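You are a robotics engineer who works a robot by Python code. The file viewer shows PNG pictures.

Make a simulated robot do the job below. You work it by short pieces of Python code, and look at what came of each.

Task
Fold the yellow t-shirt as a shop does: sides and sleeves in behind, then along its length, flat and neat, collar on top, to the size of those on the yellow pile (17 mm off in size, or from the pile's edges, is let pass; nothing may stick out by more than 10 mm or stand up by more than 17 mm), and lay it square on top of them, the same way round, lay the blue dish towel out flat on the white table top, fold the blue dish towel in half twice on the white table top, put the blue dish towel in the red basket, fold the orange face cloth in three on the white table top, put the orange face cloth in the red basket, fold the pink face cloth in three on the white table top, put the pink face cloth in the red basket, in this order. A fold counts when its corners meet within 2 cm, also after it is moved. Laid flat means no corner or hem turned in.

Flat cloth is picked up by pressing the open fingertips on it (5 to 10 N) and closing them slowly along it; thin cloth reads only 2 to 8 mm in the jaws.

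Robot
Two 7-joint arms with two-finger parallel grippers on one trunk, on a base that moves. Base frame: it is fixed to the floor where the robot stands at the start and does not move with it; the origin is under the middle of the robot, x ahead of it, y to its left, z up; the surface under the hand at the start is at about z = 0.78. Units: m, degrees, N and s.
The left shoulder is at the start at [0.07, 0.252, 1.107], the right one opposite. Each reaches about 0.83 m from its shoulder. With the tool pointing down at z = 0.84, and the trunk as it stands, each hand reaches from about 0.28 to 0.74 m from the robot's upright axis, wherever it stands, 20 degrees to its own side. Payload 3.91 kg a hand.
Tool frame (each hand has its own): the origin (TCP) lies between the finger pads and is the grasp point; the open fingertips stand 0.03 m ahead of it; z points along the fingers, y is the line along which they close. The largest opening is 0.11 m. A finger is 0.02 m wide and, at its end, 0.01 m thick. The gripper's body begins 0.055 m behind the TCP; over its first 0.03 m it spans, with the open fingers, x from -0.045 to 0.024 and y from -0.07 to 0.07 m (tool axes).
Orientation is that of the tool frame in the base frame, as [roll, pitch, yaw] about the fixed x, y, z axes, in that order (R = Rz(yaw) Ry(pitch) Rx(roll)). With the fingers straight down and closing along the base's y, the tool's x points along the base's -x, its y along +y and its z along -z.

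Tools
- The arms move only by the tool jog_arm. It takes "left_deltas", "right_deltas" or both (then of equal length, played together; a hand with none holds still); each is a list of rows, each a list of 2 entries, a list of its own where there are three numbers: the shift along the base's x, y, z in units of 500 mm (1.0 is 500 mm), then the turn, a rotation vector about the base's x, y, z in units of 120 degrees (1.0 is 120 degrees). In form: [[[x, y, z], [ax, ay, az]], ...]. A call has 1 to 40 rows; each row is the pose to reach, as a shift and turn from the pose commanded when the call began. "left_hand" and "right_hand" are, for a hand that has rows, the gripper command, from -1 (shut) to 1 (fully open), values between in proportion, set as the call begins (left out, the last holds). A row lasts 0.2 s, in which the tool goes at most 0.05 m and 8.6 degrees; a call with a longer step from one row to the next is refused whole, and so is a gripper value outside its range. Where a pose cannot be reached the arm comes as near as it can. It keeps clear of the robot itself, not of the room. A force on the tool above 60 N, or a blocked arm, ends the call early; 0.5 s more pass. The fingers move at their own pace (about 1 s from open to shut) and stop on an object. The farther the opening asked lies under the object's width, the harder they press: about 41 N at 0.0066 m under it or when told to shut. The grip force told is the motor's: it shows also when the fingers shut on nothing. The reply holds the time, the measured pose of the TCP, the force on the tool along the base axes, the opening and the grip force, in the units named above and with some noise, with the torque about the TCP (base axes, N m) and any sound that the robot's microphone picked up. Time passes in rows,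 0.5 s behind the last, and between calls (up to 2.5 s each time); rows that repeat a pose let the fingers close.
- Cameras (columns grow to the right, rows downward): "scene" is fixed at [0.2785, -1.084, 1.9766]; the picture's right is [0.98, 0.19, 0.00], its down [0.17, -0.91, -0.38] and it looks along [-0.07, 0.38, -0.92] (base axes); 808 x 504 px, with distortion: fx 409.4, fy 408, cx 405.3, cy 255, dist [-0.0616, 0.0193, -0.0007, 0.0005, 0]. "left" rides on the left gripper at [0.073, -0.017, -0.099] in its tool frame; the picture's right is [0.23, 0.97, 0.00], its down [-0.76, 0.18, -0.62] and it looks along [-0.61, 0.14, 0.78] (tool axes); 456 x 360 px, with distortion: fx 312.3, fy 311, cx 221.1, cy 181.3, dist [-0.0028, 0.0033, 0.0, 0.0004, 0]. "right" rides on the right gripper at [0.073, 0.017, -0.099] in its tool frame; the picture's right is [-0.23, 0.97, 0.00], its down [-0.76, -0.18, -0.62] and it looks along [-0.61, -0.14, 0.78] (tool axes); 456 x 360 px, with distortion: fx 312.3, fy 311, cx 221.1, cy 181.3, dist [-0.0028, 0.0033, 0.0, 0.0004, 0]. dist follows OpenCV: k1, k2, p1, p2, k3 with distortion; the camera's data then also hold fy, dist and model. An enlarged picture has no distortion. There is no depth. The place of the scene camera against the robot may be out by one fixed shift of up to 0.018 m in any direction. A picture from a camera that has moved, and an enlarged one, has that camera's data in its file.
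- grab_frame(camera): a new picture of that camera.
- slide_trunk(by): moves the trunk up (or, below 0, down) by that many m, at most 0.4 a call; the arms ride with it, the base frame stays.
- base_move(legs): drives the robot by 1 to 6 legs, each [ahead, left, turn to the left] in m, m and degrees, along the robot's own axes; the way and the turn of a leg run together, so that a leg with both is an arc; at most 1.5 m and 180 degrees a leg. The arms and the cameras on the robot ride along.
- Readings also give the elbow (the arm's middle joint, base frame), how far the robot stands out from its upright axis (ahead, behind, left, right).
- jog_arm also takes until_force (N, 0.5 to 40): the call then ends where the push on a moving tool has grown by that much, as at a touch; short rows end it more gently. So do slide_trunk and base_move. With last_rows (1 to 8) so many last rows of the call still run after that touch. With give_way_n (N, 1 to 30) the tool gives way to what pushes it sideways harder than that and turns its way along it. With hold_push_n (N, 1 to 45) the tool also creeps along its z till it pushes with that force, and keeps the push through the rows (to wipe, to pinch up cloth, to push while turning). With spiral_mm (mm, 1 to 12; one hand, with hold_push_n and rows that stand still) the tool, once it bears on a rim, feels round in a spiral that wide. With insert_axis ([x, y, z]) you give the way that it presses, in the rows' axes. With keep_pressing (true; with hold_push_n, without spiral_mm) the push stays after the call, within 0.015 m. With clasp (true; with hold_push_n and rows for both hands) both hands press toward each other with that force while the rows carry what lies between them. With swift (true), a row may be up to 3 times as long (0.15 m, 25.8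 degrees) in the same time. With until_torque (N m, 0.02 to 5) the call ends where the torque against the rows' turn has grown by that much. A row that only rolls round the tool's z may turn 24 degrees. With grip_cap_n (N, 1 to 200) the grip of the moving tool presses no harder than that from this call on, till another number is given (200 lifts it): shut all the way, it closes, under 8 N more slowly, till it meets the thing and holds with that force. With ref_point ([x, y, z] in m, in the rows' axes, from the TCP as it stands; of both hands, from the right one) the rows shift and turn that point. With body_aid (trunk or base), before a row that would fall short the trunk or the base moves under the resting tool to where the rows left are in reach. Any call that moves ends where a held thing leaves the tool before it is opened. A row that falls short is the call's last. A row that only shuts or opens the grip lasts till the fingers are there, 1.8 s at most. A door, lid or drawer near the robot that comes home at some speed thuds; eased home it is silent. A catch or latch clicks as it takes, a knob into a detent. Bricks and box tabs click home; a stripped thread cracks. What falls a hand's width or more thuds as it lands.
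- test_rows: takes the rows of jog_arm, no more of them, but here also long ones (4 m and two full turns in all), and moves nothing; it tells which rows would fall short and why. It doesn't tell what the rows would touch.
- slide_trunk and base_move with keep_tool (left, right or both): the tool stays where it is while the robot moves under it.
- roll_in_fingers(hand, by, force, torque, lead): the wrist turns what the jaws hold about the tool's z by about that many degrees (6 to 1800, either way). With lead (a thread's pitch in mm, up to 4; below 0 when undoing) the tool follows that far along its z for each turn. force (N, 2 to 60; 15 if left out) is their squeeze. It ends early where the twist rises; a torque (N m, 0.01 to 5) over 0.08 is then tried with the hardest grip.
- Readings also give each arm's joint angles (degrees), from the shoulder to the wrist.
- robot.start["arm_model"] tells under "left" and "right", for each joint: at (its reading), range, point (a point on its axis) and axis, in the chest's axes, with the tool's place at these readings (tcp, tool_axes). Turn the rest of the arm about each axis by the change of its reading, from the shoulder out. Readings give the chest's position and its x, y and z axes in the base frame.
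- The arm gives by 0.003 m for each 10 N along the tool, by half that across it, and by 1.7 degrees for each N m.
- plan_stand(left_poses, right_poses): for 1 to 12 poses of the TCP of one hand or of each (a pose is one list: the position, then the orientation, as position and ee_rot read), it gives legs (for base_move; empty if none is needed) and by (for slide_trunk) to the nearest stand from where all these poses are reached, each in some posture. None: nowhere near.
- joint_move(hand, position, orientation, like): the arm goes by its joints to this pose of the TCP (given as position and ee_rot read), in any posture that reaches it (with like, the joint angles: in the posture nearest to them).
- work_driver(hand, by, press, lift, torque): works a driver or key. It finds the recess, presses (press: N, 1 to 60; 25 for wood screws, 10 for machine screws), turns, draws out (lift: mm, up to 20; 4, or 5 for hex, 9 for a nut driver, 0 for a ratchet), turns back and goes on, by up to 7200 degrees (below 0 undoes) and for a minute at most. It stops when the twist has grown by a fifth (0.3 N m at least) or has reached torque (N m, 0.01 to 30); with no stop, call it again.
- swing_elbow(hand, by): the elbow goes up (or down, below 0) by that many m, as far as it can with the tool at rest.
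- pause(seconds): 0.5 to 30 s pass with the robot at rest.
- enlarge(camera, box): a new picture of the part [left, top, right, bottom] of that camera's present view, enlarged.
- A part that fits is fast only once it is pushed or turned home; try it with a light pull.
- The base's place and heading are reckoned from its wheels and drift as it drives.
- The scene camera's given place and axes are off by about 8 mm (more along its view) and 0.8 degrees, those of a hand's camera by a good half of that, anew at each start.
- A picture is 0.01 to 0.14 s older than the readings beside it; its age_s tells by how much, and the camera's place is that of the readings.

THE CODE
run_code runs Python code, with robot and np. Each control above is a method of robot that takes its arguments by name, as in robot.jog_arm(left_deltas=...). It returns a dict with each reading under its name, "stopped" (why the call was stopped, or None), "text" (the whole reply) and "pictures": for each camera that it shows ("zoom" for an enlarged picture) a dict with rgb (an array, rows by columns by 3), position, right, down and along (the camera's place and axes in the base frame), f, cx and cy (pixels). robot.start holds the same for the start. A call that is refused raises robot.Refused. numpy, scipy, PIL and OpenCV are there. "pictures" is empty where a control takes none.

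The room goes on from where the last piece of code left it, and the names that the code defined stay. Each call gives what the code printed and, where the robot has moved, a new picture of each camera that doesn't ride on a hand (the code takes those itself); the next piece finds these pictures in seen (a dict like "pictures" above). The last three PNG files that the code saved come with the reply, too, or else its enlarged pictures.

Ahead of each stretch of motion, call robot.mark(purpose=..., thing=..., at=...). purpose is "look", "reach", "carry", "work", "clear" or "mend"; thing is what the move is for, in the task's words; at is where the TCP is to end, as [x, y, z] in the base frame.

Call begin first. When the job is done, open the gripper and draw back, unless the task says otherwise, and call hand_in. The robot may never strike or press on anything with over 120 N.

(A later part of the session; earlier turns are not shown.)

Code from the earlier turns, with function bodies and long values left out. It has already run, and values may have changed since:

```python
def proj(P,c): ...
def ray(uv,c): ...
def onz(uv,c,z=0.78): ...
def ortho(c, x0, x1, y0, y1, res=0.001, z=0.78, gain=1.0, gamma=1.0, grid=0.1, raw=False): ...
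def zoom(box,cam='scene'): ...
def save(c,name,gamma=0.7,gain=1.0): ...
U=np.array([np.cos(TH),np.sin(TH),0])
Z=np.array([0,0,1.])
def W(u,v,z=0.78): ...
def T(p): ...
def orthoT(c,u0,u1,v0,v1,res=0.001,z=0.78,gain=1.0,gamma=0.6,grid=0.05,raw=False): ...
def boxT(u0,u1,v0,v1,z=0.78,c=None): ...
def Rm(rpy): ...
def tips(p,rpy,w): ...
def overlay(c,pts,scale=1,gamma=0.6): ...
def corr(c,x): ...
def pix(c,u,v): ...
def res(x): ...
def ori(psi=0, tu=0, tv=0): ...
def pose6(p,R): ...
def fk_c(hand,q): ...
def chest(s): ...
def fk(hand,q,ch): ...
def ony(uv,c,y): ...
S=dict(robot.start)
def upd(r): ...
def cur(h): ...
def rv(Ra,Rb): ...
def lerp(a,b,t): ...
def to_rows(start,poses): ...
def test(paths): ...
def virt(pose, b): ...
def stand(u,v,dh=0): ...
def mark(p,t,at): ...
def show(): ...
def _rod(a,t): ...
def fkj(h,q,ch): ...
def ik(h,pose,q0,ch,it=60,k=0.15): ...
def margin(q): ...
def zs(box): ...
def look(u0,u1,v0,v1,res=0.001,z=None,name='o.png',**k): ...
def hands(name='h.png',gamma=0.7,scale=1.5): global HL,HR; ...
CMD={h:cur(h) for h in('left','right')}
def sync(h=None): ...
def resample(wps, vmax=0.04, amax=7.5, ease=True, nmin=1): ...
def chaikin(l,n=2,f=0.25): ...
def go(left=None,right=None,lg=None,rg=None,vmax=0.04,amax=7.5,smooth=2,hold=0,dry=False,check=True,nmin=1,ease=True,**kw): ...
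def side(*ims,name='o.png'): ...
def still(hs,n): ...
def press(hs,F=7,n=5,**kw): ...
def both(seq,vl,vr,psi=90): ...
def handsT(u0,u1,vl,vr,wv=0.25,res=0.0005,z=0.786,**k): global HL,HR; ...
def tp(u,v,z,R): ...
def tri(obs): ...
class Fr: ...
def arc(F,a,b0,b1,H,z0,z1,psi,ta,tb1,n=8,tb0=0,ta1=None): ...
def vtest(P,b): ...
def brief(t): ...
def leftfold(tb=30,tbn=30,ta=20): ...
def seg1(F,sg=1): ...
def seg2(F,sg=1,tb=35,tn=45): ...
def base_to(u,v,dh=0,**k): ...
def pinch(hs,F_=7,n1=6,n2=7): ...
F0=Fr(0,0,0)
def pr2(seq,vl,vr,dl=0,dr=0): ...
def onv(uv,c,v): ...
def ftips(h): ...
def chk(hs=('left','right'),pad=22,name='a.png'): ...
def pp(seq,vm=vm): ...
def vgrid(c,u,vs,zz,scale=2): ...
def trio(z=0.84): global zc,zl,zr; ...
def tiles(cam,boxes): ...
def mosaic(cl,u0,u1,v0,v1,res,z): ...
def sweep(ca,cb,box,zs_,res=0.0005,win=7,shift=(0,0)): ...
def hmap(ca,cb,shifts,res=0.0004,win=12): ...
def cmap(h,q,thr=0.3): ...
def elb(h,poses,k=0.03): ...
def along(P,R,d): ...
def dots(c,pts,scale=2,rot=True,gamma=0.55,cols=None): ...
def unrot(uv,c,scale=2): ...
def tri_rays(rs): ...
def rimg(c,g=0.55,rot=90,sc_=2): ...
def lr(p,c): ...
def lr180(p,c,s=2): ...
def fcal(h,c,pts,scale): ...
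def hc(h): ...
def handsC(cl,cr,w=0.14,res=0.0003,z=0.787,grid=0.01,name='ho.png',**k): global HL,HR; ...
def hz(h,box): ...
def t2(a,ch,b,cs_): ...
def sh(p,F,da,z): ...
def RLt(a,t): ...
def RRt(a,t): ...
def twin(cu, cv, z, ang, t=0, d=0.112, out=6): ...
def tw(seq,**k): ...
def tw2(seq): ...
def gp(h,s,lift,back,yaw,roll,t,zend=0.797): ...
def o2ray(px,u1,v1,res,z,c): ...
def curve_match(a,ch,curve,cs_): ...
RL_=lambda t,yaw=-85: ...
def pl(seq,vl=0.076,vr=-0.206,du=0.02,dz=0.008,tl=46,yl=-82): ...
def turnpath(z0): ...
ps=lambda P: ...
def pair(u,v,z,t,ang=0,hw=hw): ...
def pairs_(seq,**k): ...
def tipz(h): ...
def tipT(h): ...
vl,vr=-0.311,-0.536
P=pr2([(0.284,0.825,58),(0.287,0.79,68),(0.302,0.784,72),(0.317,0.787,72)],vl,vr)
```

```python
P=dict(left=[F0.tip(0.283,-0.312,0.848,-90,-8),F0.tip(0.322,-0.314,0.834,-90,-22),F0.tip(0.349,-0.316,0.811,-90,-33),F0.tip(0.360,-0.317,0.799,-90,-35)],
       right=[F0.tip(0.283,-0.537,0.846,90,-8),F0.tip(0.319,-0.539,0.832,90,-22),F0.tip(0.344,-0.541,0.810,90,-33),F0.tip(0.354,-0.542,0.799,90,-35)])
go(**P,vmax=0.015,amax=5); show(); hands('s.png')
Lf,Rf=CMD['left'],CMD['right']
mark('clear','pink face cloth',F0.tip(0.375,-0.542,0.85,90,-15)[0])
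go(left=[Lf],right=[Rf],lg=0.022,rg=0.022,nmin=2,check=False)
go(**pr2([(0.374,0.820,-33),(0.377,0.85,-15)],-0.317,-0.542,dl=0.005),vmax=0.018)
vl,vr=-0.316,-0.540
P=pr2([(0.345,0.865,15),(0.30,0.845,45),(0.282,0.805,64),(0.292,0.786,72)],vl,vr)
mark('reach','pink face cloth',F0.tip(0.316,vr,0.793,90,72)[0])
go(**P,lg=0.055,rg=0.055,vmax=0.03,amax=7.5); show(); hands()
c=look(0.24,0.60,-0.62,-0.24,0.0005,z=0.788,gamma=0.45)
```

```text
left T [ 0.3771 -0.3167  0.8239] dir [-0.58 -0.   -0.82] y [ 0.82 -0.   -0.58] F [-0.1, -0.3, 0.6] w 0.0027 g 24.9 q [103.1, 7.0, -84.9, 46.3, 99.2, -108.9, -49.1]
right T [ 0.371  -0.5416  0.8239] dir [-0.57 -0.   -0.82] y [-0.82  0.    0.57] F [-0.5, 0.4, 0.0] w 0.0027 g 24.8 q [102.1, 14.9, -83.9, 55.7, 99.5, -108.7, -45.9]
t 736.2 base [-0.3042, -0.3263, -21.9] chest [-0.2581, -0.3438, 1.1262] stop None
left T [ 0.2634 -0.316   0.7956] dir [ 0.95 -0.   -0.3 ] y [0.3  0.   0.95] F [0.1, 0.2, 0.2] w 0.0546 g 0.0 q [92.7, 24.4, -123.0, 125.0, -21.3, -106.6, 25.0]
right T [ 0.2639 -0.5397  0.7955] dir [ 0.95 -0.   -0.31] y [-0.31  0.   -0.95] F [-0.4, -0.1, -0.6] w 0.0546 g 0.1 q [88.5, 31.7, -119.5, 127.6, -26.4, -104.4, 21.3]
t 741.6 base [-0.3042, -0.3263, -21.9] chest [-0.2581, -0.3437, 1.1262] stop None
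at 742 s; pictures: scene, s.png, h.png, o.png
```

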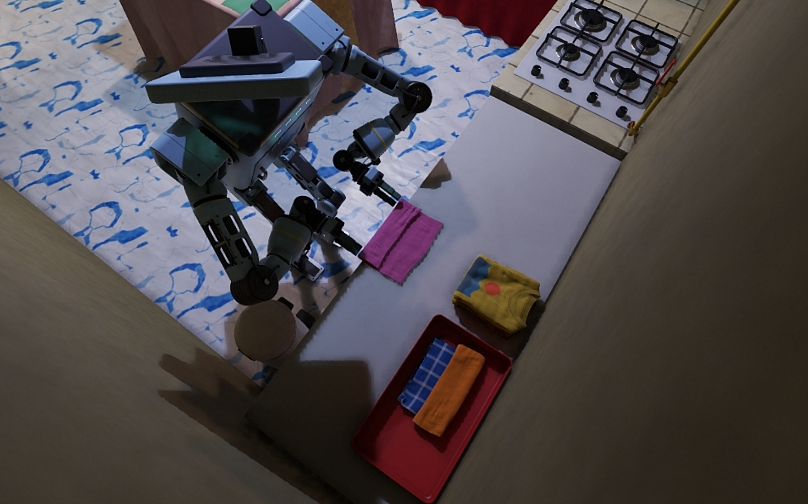

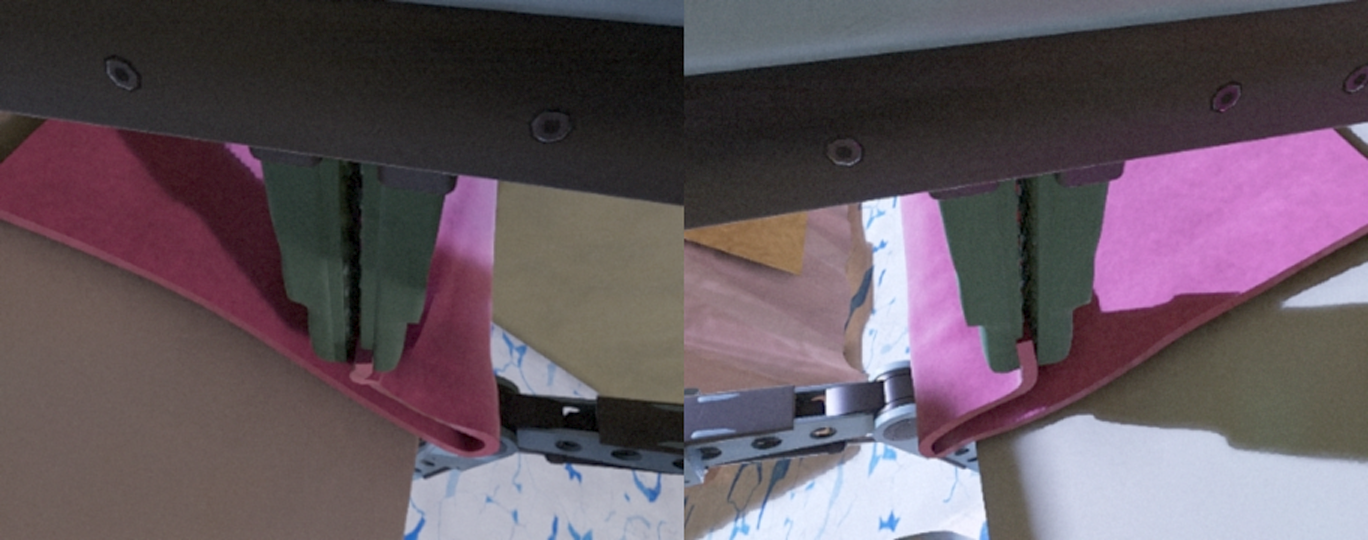

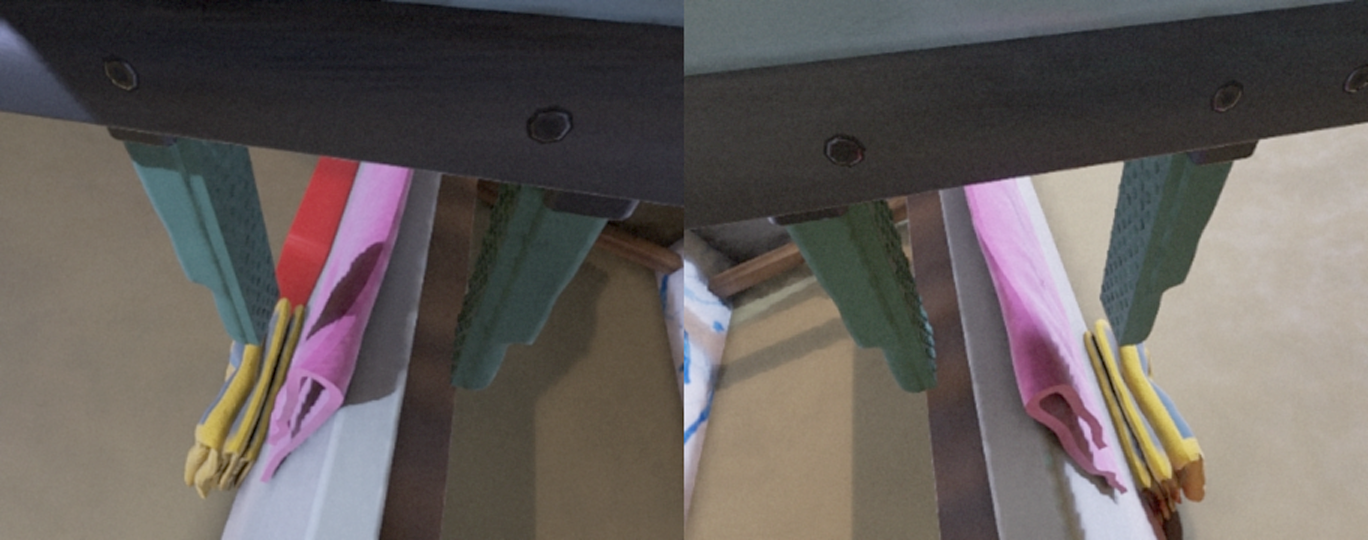

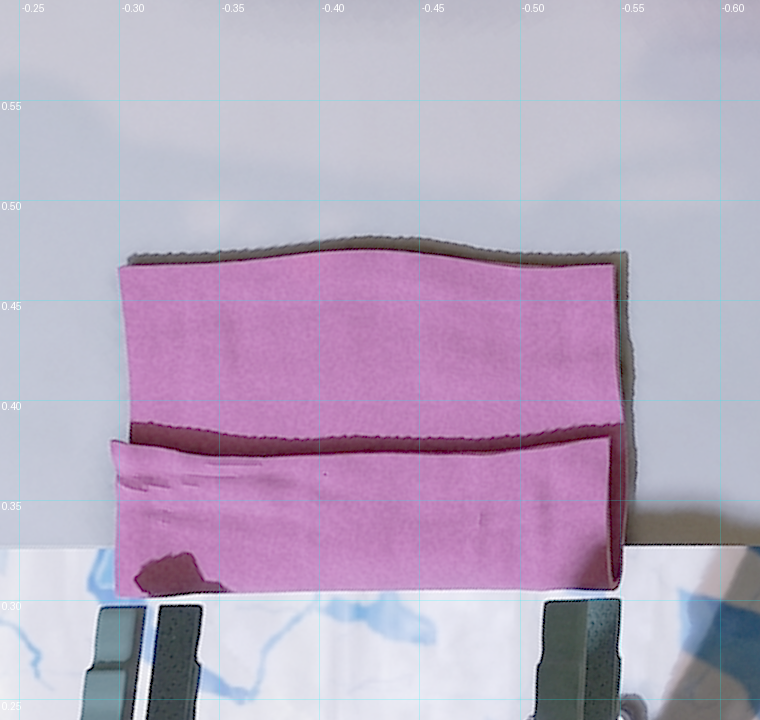

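```python
vl,vr=-0.317,-0.542
go(**pr2([(0.316,0.790,72)],vl,vr),vmax=0.015,lg=0.038,rg=0.038,grip_cap_n=200)
go(**pr2([(0.316,0.7935,72)],vl,vr),lg=0,rg=0,grip_cap_n=25,nmin=3,ease=False,hold=2)
upd(robot.jog_arm(**still(['left','right'],2),left_hand=-1,right_hand=-1,grip_cap_n=25)); show(); hands()
c=look(0.24,0.60,-0.62,-0.24,0.0005,z=0.788,gamma=0.45)
```

```text
left T [ 0.2876 -0.3169  0.8032] dir [ 0.95 -0.   -0.31] y [ 0.31 -0.    0.95] F [-0.1, 0.1, 0.3] w 0.0051 g 26.1 q [92.1, 26.7, -118.0, 123.5, -20.8, -101.8, 21.5]
right T [ 0.2875 -0.5416  0.8026] dir [ 0.95 -0.   -0.31] y [-0.31  0.   -0.95] F [0.1, -0.2, -0.4] w 0.0055 g 25.9 q [87.9, 34.0, -114.6, 126.3, -25.4, -99.6, 18.6]
t 744.9 base [-0.3042, -0.3263, -21.9] chest [-0.2581, -0.3437, 1.1264] stop None
at 745 s; pictures: scene, h.png, o.png
```

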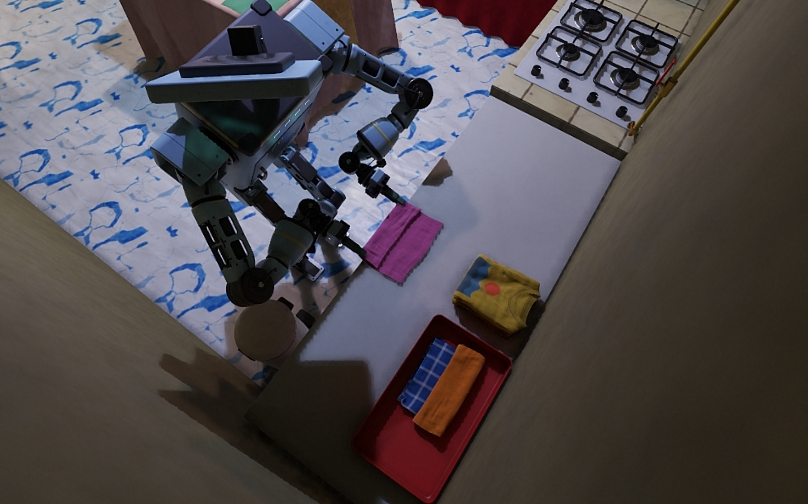

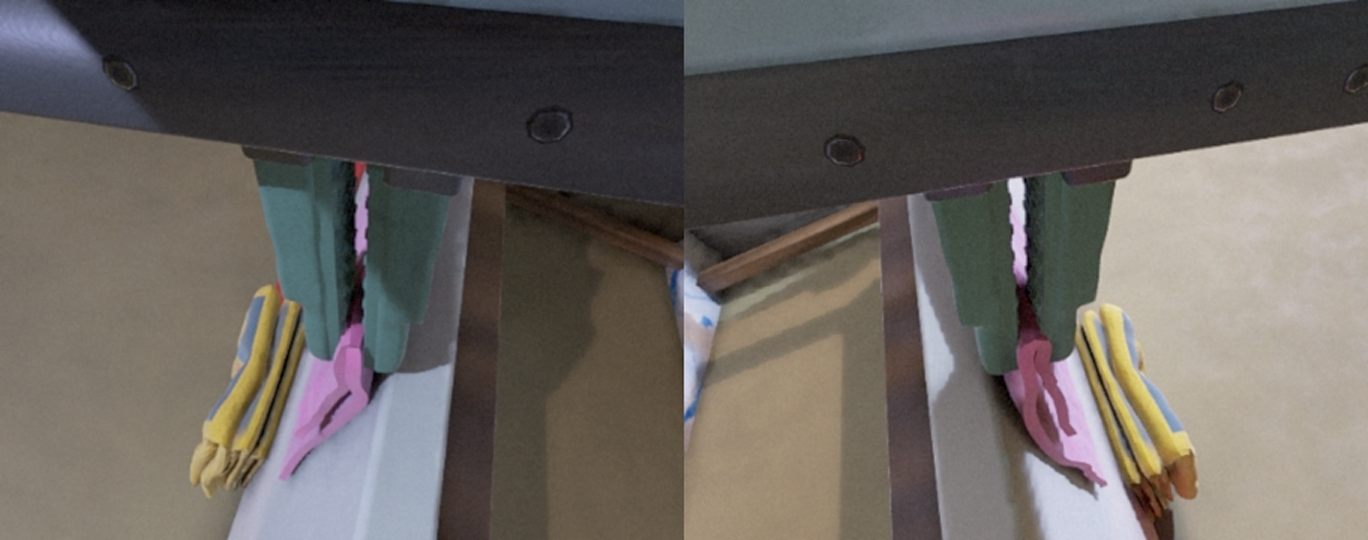

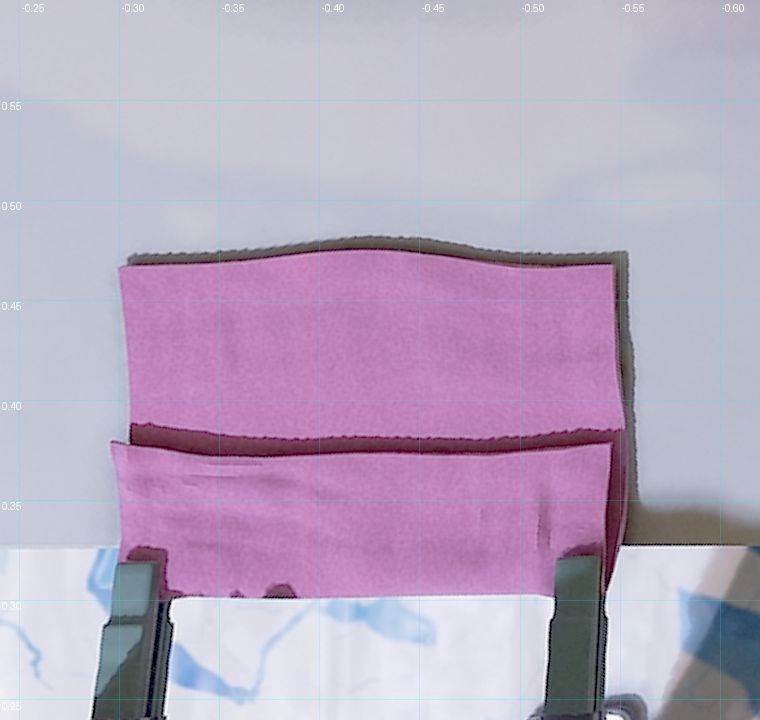

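```python
mark('work','pink face cloth',F0.tip(0.398,vr,0.806,90,-33)[0])
go(**pr2([(0.316,0.808,58),(0.316,0.838,30),(0.316,0.857,5)],vl,vr),vmax=0.02,amax=7); show(); hands()
c=look(0.24,0.60,-0.62,-0.24,0.0005,z=0.786,gamma=0.45)
```

```text
left T [ 0.3132 -0.3168  0.8874] dir [ 0.09 -0.01 -1.  ] y [ 1.   -0.    0.09] F [0.0, -0.2, 0.0] w 0.0051 g 26.1 q [107.2, 29.7, -83.7, 109.7, 76.2, -92.6, -12.0]
right T [ 0.3132 -0.5406  0.8876] dir [ 0.09  0.   -1.  ] y [-1.   -0.   -0.09] F [0.0, -0.3, -0.1] w 0.0051 g 25.5 q [105.9, 35.6, -82.2, 113.4, 75.6, -93.1, -12.8]
t 747.7 base [-0.3042, -0.3263, -21.9] chest [-0.2582, -0.3438, 1.1264] stop None
at 748 s; pictures: scene, h.png, o.png
```

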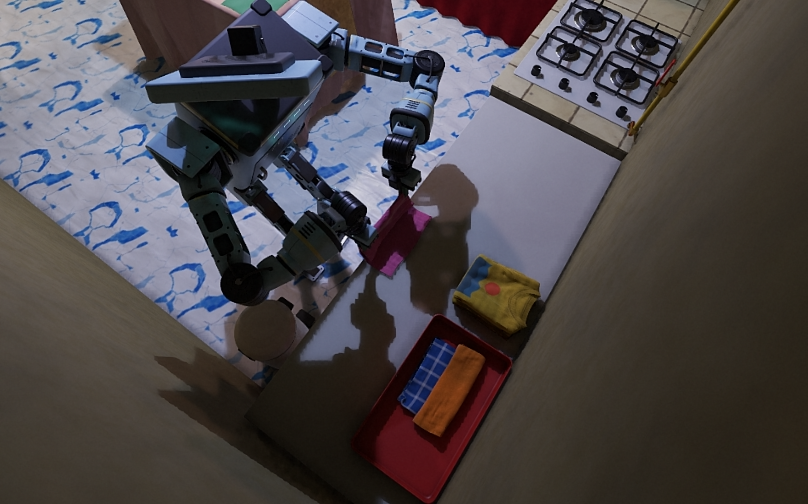

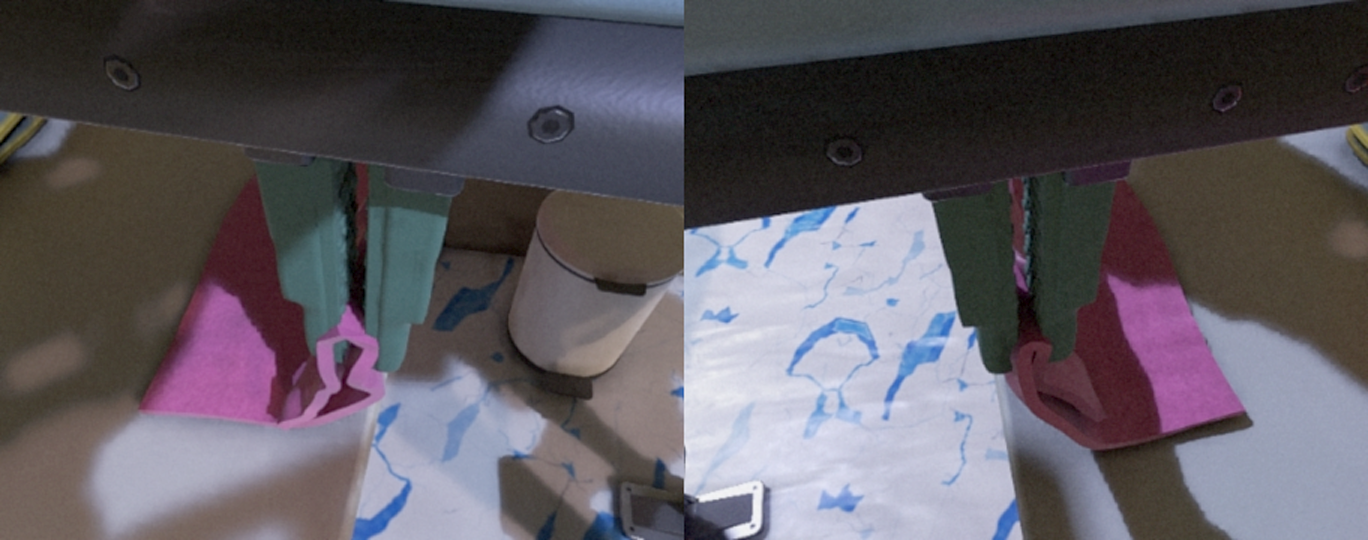

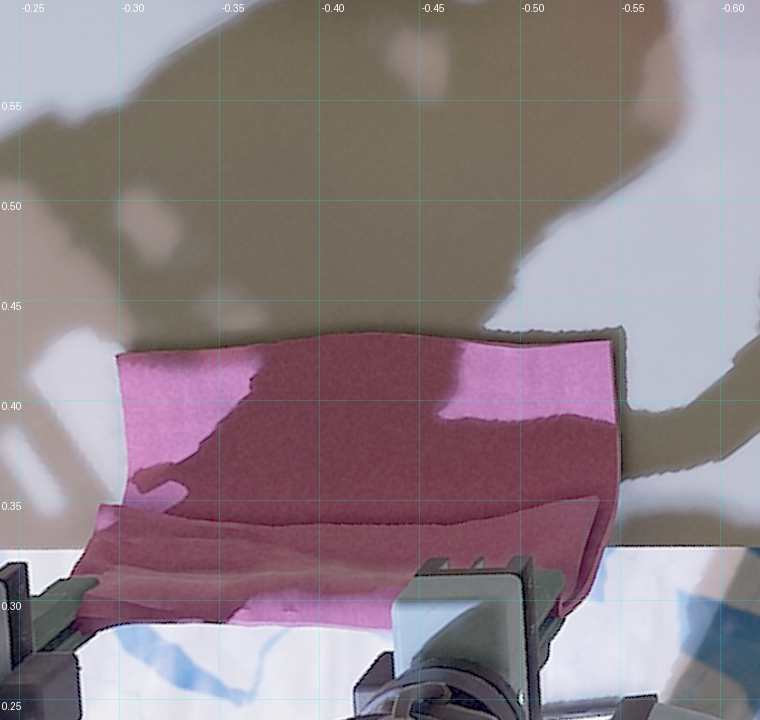

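```python
seq=[(0.329,0.858,-12),(0.347,0.856,-24),(0.374,0.831,-32),(0.393,0.806,-34)]
P=dict(left=[F0.tip(u,vl,z,-90,t) for u,z,t in seq],right=[F0.tip(u+d,vr+0.001,z,90,t) for (u,z,t),d in zip(seq,(0.002,0.004,0.005,0.006))])
go(**P,vmax=0.014,amax=5); show(); hands()
handsC((0.38,-0.32),(0.38,-0.52),w=0.16,res=0.0003,gamma=0.45)
```

```text
left T [ 0.4096 -0.3168  0.8314] dir [-0.56 -0.   -0.83] y [ 0.83  0.   -0.56] F [-0.1, -0.7, 0.1] w 0.0051 g 25.8 q [106.5, -2.3, -88.8, 25.7, 99.2, -109.7, -60.8]
right T [ 0.4157 -0.5406  0.8305] dir [-0.56 -0.   -0.83] y [-0.83  0.    0.56] F [0.0, 0.8, 0.4] w 0.0051 g 23.9 q [106.0, 4.6, -87.5, 32.4, 98.6, -109.9, -59.4]
t 750.7 base [-0.3042, -0.3263, -21.9] chest [-0.258, -0.3438, 1.1253] stop None
at 751 s; pictures: scene, h.png, ho.png
```

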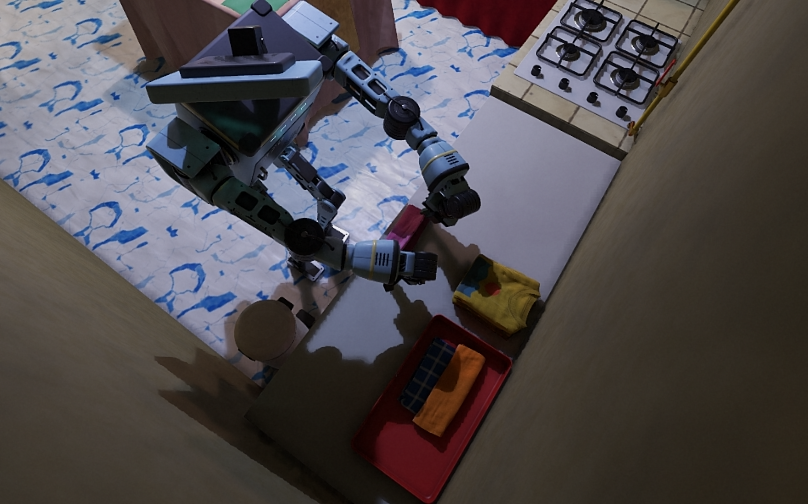

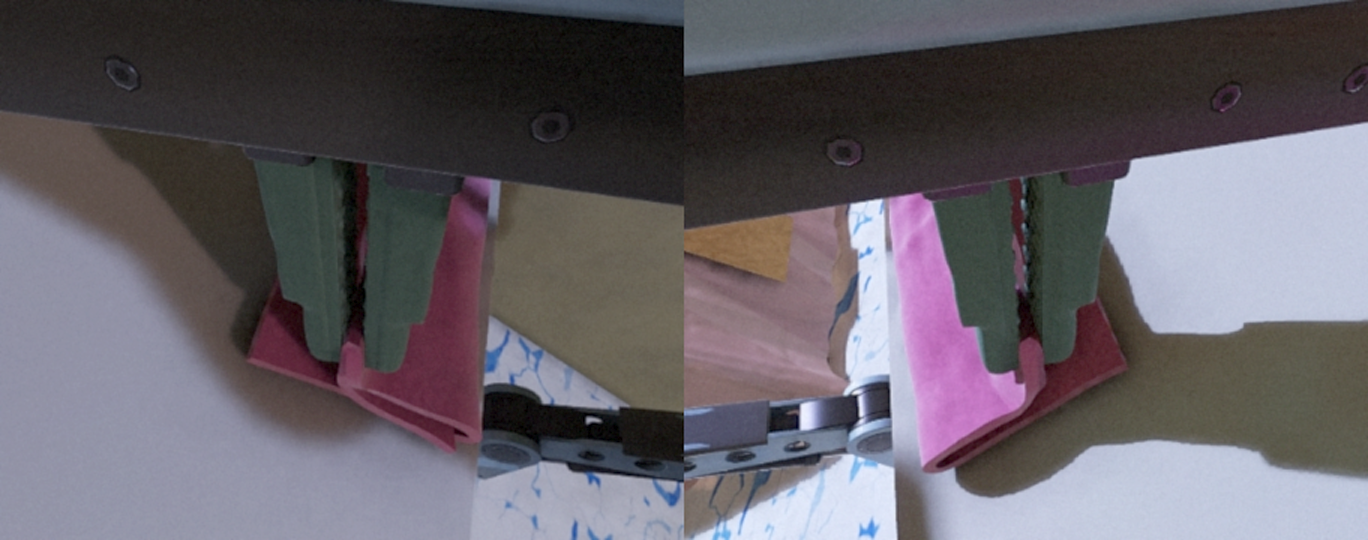

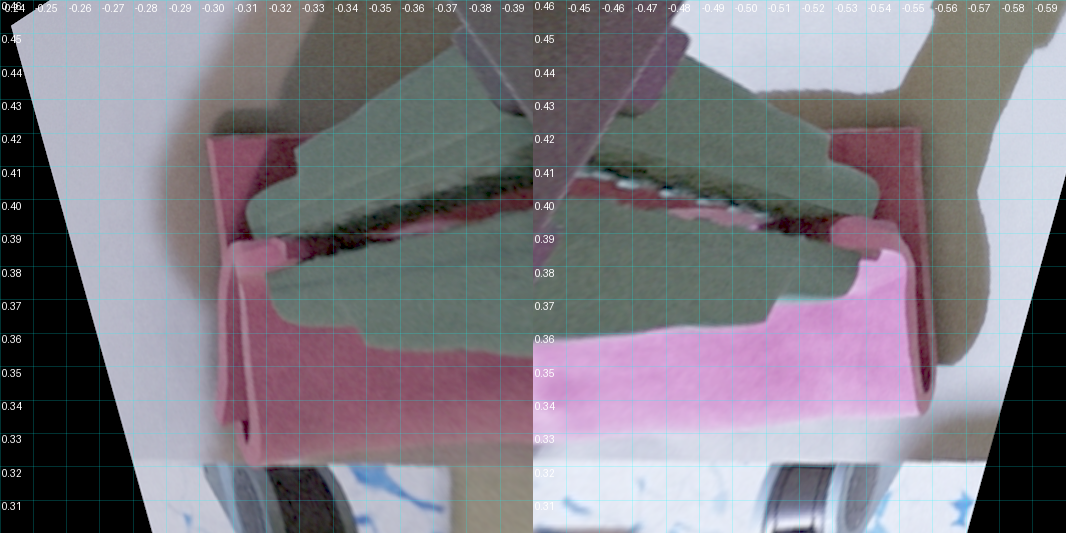

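```python
Lf=F0.tip(0.396,vl,0.804,-90,-33); Rf=F0.tip(0.400,vr+0.001,0.804,90,-33)
mark('clear','pink face cloth',F0.tip(0.40,-0.52,0.885,90,35)[0])
go(left=[Lf],right=[Rf],vmax=0.01)
go(left=[Lf],right=[Rf],lg=0.022,rg=0.022,nmin=2,check=False)
go(left=[F0.tip(0.410,vl,0.824,-90,-28),F0.tip(0.414,vl,0.855,-90,-13)],right=[F0.tip(0.414,vr,0.824,90,-28),F0.tip(0.418,vr,0.855,90,-13)],vmax=0.018)
go(**pr2([(0.408,0.885,12),(0.404,0.885,35)],-0.338,-0.52),lg=0.06,rg=0.06,vmax=0.03); upd(robot.pause(seconds=1.5)); show(); hands()
c=look(0.28,0.50,-0.60,-0.26,0.0003,z=0.79,gamma=0.45)
```

```text
left T [ 0.3867 -0.3376  0.9097] dir [ 0.57 -0.   -0.82] y [ 0.82 -0.    0.57] F [0.2, 0.3, 0.2] w 0.0601 g 0.1 q [116.6, 26.8, -96.5, 111.6, 50.3, -81.5, -1.1]
right T [ 0.3872 -0.5196  0.9097] dir [ 0.58 -0.   -0.82] y [-0.82 -0.   -0.58] F [0.2, -0.1, -0.2] w 0.0601 g 0.1 q [114.0, 32.9, -93.7, 115.3, 48.7, -83.1, -3.1]
t 757.2 base [-0.3042, -0.3263, -21.9] chest [-0.2577, -0.3438, 1.1247] stop None
at 757 s; pictures: scene, h.png, o.png
```

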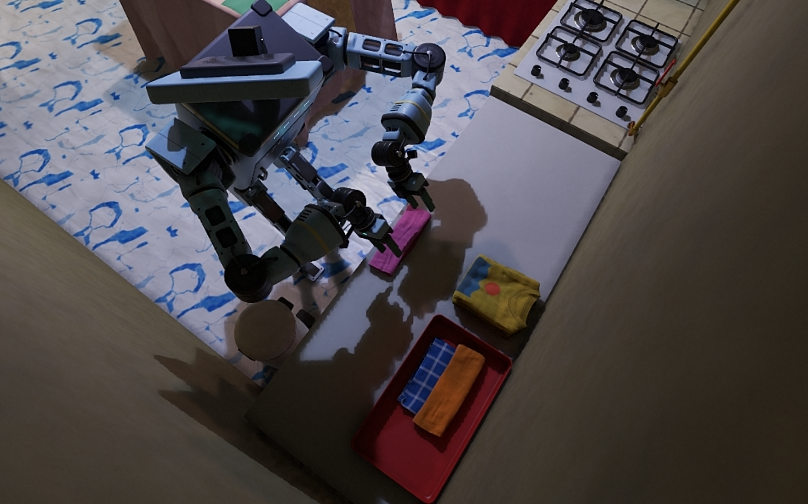

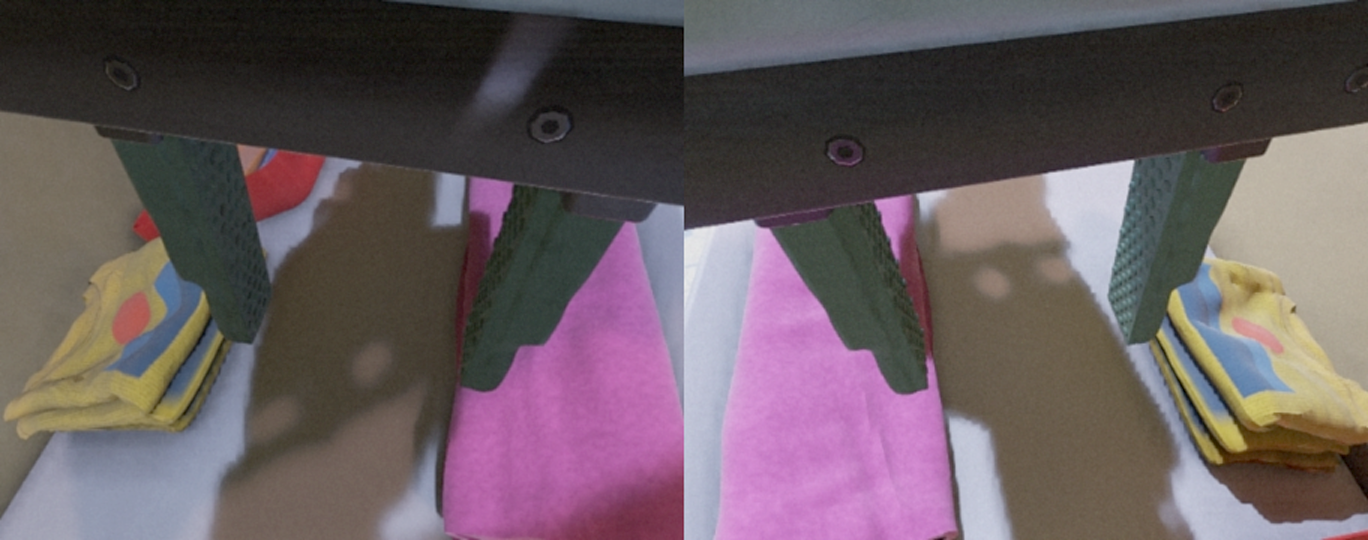

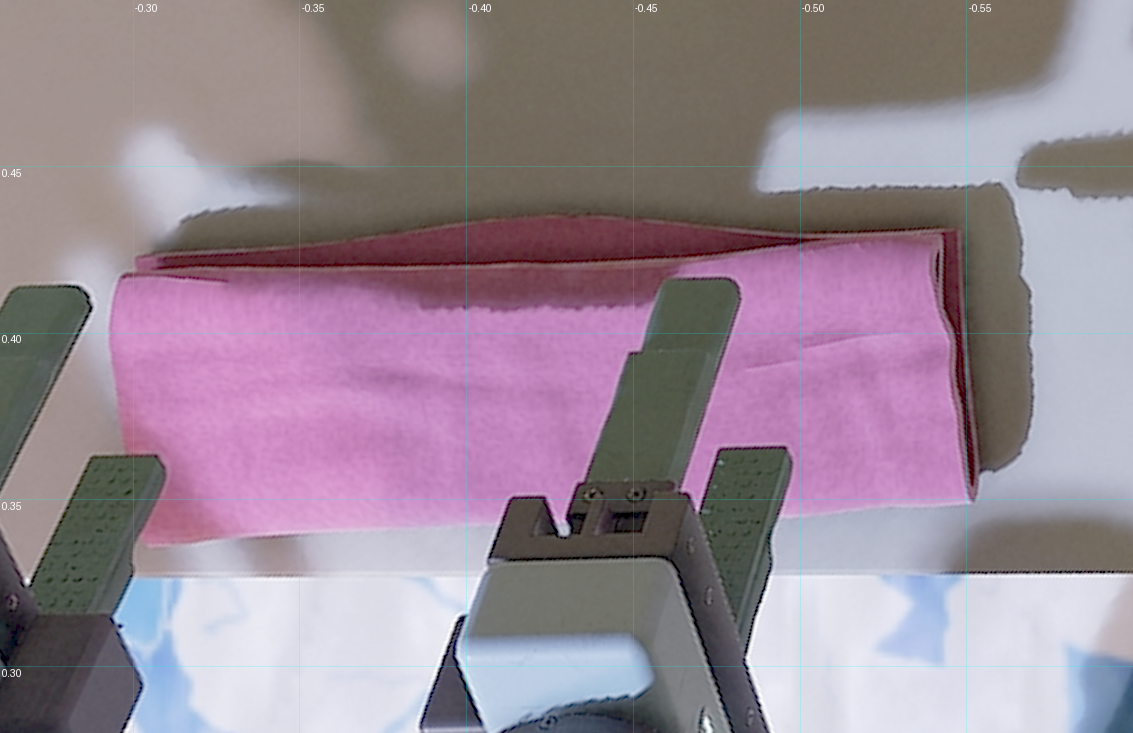

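```python
P=pr2([(0.411,0.835,35),(0.411,0.817,35)],-0.338,-0.52,dr=0.009)
mark('reach','pink face cloth',P['right'][-1][0])
go(**P,vmax=0.02)
press(['left','right'],3,4); print(S['left_contact_force'],S['right_contact_force'])
a,b=CMD['left'],CMD['right']
mark('work','pink face cloth',b[0]-0.047*U)
go(left=[(a[0]-0.038*U,a[1])],right=[(b[0]-0.047*U,b[1])],vmax=0.012); show()
c=look(0.26,0.48,-0.60,-0.26,0.0003,z=0.79,gamma=0.45)
```

```text
[-0.4, 0.2, 1.7] [-0.5, 0.0, 1.2]
left T [ 0.3569 -0.3376  0.8406] dir [ 0.58 -0.   -0.82] y [0.82 0.   0.58] F [0.7, 0.1, 1.9] w 0.0597 g 0.1 q [108.2, 26.8, -100.6, 114.1, 39.6, -81.1, 4.7]
right T [ 0.3575 -0.5197  0.8386] dir [ 0.58 -0.   -0.82] y [-0.82 -0.   -0.58] F [0.7, -0.3, 1.3] w 0.0597 g 0.1 q [105.7, 32.9, -98.4, 117.4, 37.7, -81.8, 2.8]
t 761.1 base [-0.3042, -0.3263, -21.9] chest [-0.2582, -0.3437, 1.127] stop None
at 761 s; pictures: scene, o.png
```

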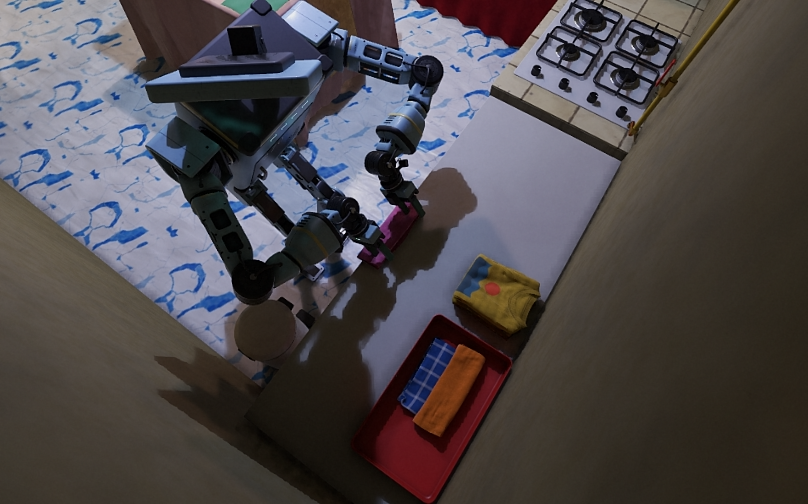

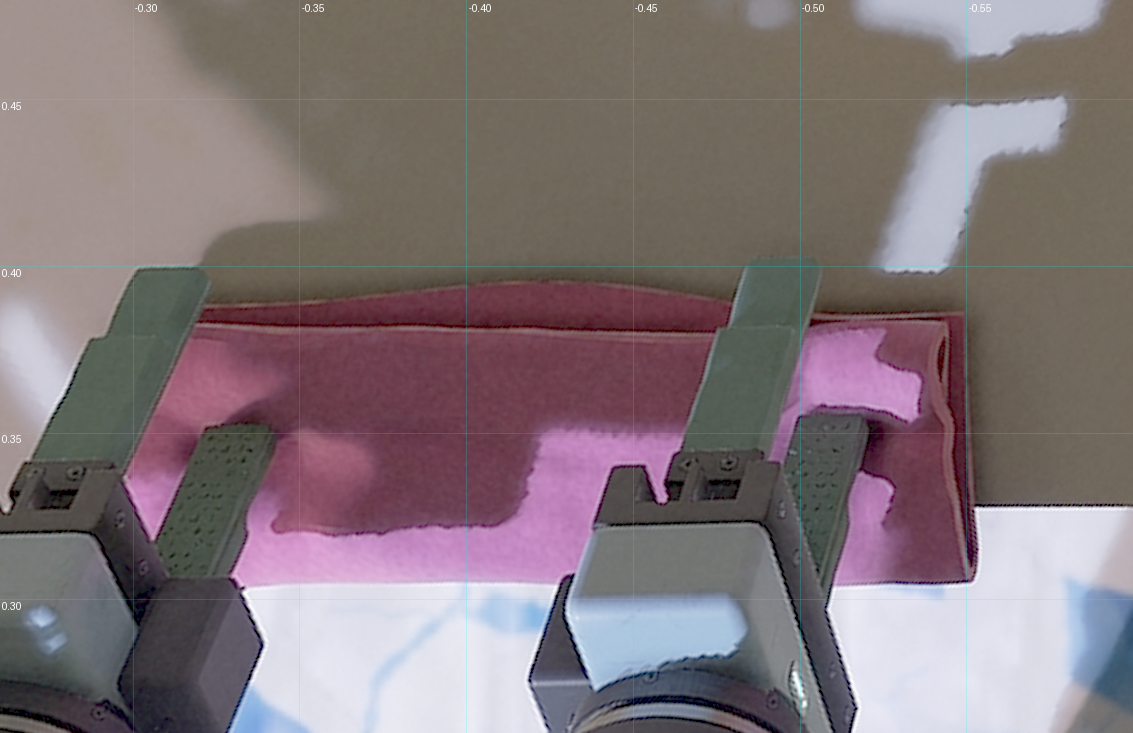

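```python
a,b=CMD['left'],CMD['right']
vl,vr=-0.322,-0.545
mark('reach','pink face cloth',F0.tip(0.317,vr,0.793,90,74)[0])
go(left=[(a[0]+0.022*Z,a[1])],right=[(b[0]+0.022*Z,b[1])],vmax=0.015,smooth=0,ease=False); sync()
P=dict(left=[F0.tip(0.305,-0.33,0.845,-90,52),F0.tip(0.281,vl,0.805,-90,66),F0.tip(0.297,vl,0.787,-90,74),F0.tip(0.3165,vl,0.790,-90,74)],
       right=[F0.tip(0.305,-0.535,0.845,90,52),F0.tip(0.281,vr,0.805,90,66),F0.tip(0.297,vr,0.787,90,74),F0.tip(0.3165,vr,0.790,90,74)])
go(**P,lg=0.05,rg=0.05,vmax=0.022,amax=6); sync(); show(); hands()
```

```text
left T [ 0.2886 -0.323   0.7983] dir [ 0.96  0.   -0.27] y [ 0.27 -0.    0.96] F [-0.2, 0.3, 0.3] w 0.0499 g 0.1 q [92.4, 24.3, -119.9, 121.2, -21.7, -103.3, 23.2]
right T [ 0.2884 -0.5459  0.7983] dir [ 0.96  0.01 -0.28] y [-0.28  0.   -0.96] F [-0.2, -0.6, -0.6] w 0.0499 g 0.1 q [89.2, 34.0, -117.6, 125.3, -27.3, -99.7, 21.1]
t 764.2 base [-0.3042, -0.3263, -21.9] chest [-0.2582, -0.3436, 1.1261] stop None
at 764 s; pictures: scene, h.png
```

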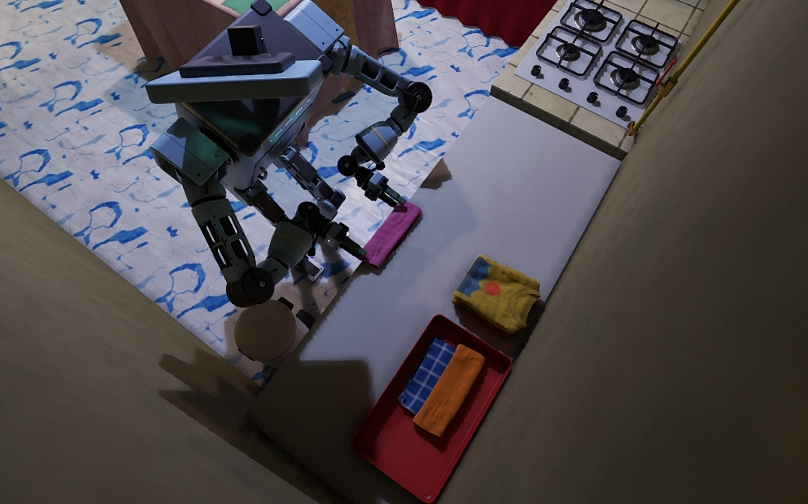

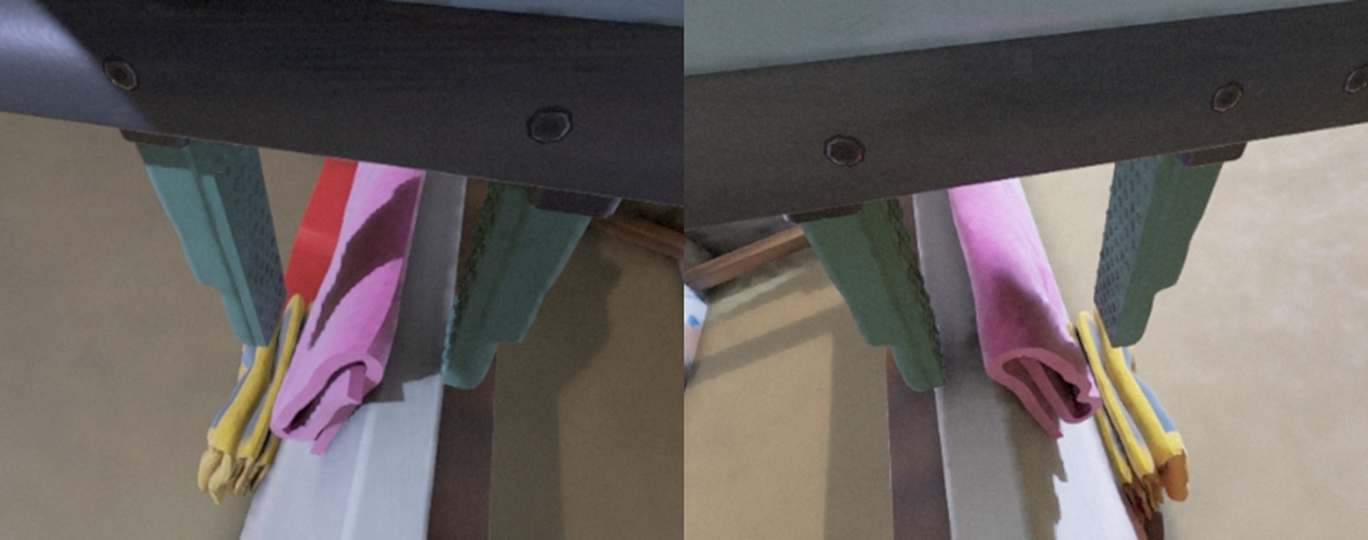

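```python
go(**pr2([(0.3165,0.794,74)],vl,vr),lg=0,rg=0,grip_cap_n=25,nmin=4,ease=False,hold=3)
upd(robot.jog_arm(**still(['left','right'],2),left_hand=-1,right_hand=-1,grip_cap_n=25)); show()
assert S['left_grip_width']<0.011 and S['right_grip_width']<0.011 and S['left_grip_width']>0.004 and S['right_grip_width']>0.004
mark('carry','pink face cloth',F0.tip(0.645,-0.854,0.815,90,27)[0])
go(**pr2([(0.327,0.82,66),(0.365,0.88,52),(0.415,0.98,42)],vl,vr),vmax=0.028,amax=6.5); hands('s.png')
base_to(0.09,-0.415,-20); show(); hands()
cl,cr=hc('left'),hc('right')
side(orthoT(cl,0.55,0.88,-0.92,-0.52,0.0007,0.795,gamma=0.45),orthoT(cr,0.55,0.88,-0.92,-0.52,0.0007,0.795,gamma=0.45))
print(tipT('left'),tipT('right'))
```

```text
left T [ 0.2869 -0.3224  0.802 ] dir [ 0.96  0.   -0.28] y [0.28 0.01 0.96] F [0.0, 0.0, 0.3] w 0.0066 g 23.6 q [90.0, 25.9, -116.8, 122.3, -23.3, -102.5, 20.5]
right T [ 0.2884 -0.5445  0.8028] dir [ 0.96 -0.   -0.27] y [-0.27 -0.   -0.96] F [0.1, -0.1, -0.7] w 0.0066 g 32.1 q [89.3, 33.6, -117.1, 125.7, -27.0, -100.5, 20.4]
t 766.5 base [-0.3042, -0.3263, -21.9] chest [-0.2581, -0.3437, 1.126] stop None
base at [ 0.082 -0.413  0.   ] -43.0
left T [ 0.6281 -0.52    1.0022] dir [ 0.62 -0.24 -0.75] y [ 0.7  -0.26  0.67] F [0.1, 0.0, 0.1] w 0.0062 g 22.5 q [114.7, 29.7, -81.2, 115.7, 48.5, -92.2, -8.6]
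right T [ 0.5495 -0.7274  1.0029] dir [ 0.63 -0.24 -0.74] y [-0.69  0.26 -0.67] F [-0.2, 0.0, -0.4] w 0.0066 g 31.8 q [117.5, 37.5, -84.1, 119.7, 50.3, -89.1, -8.6]
t 773.0 base [-0.0844, -0.4128, -43.0] chest [-0.0485, -0.4462, 1.1271] stop None
[ 0.64675077 -0.52724573  0.97983603] [ 0.56828828 -0.73460264  0.98064076]
at 773 s; pictures: scene, s.png, h.png, o.png
```

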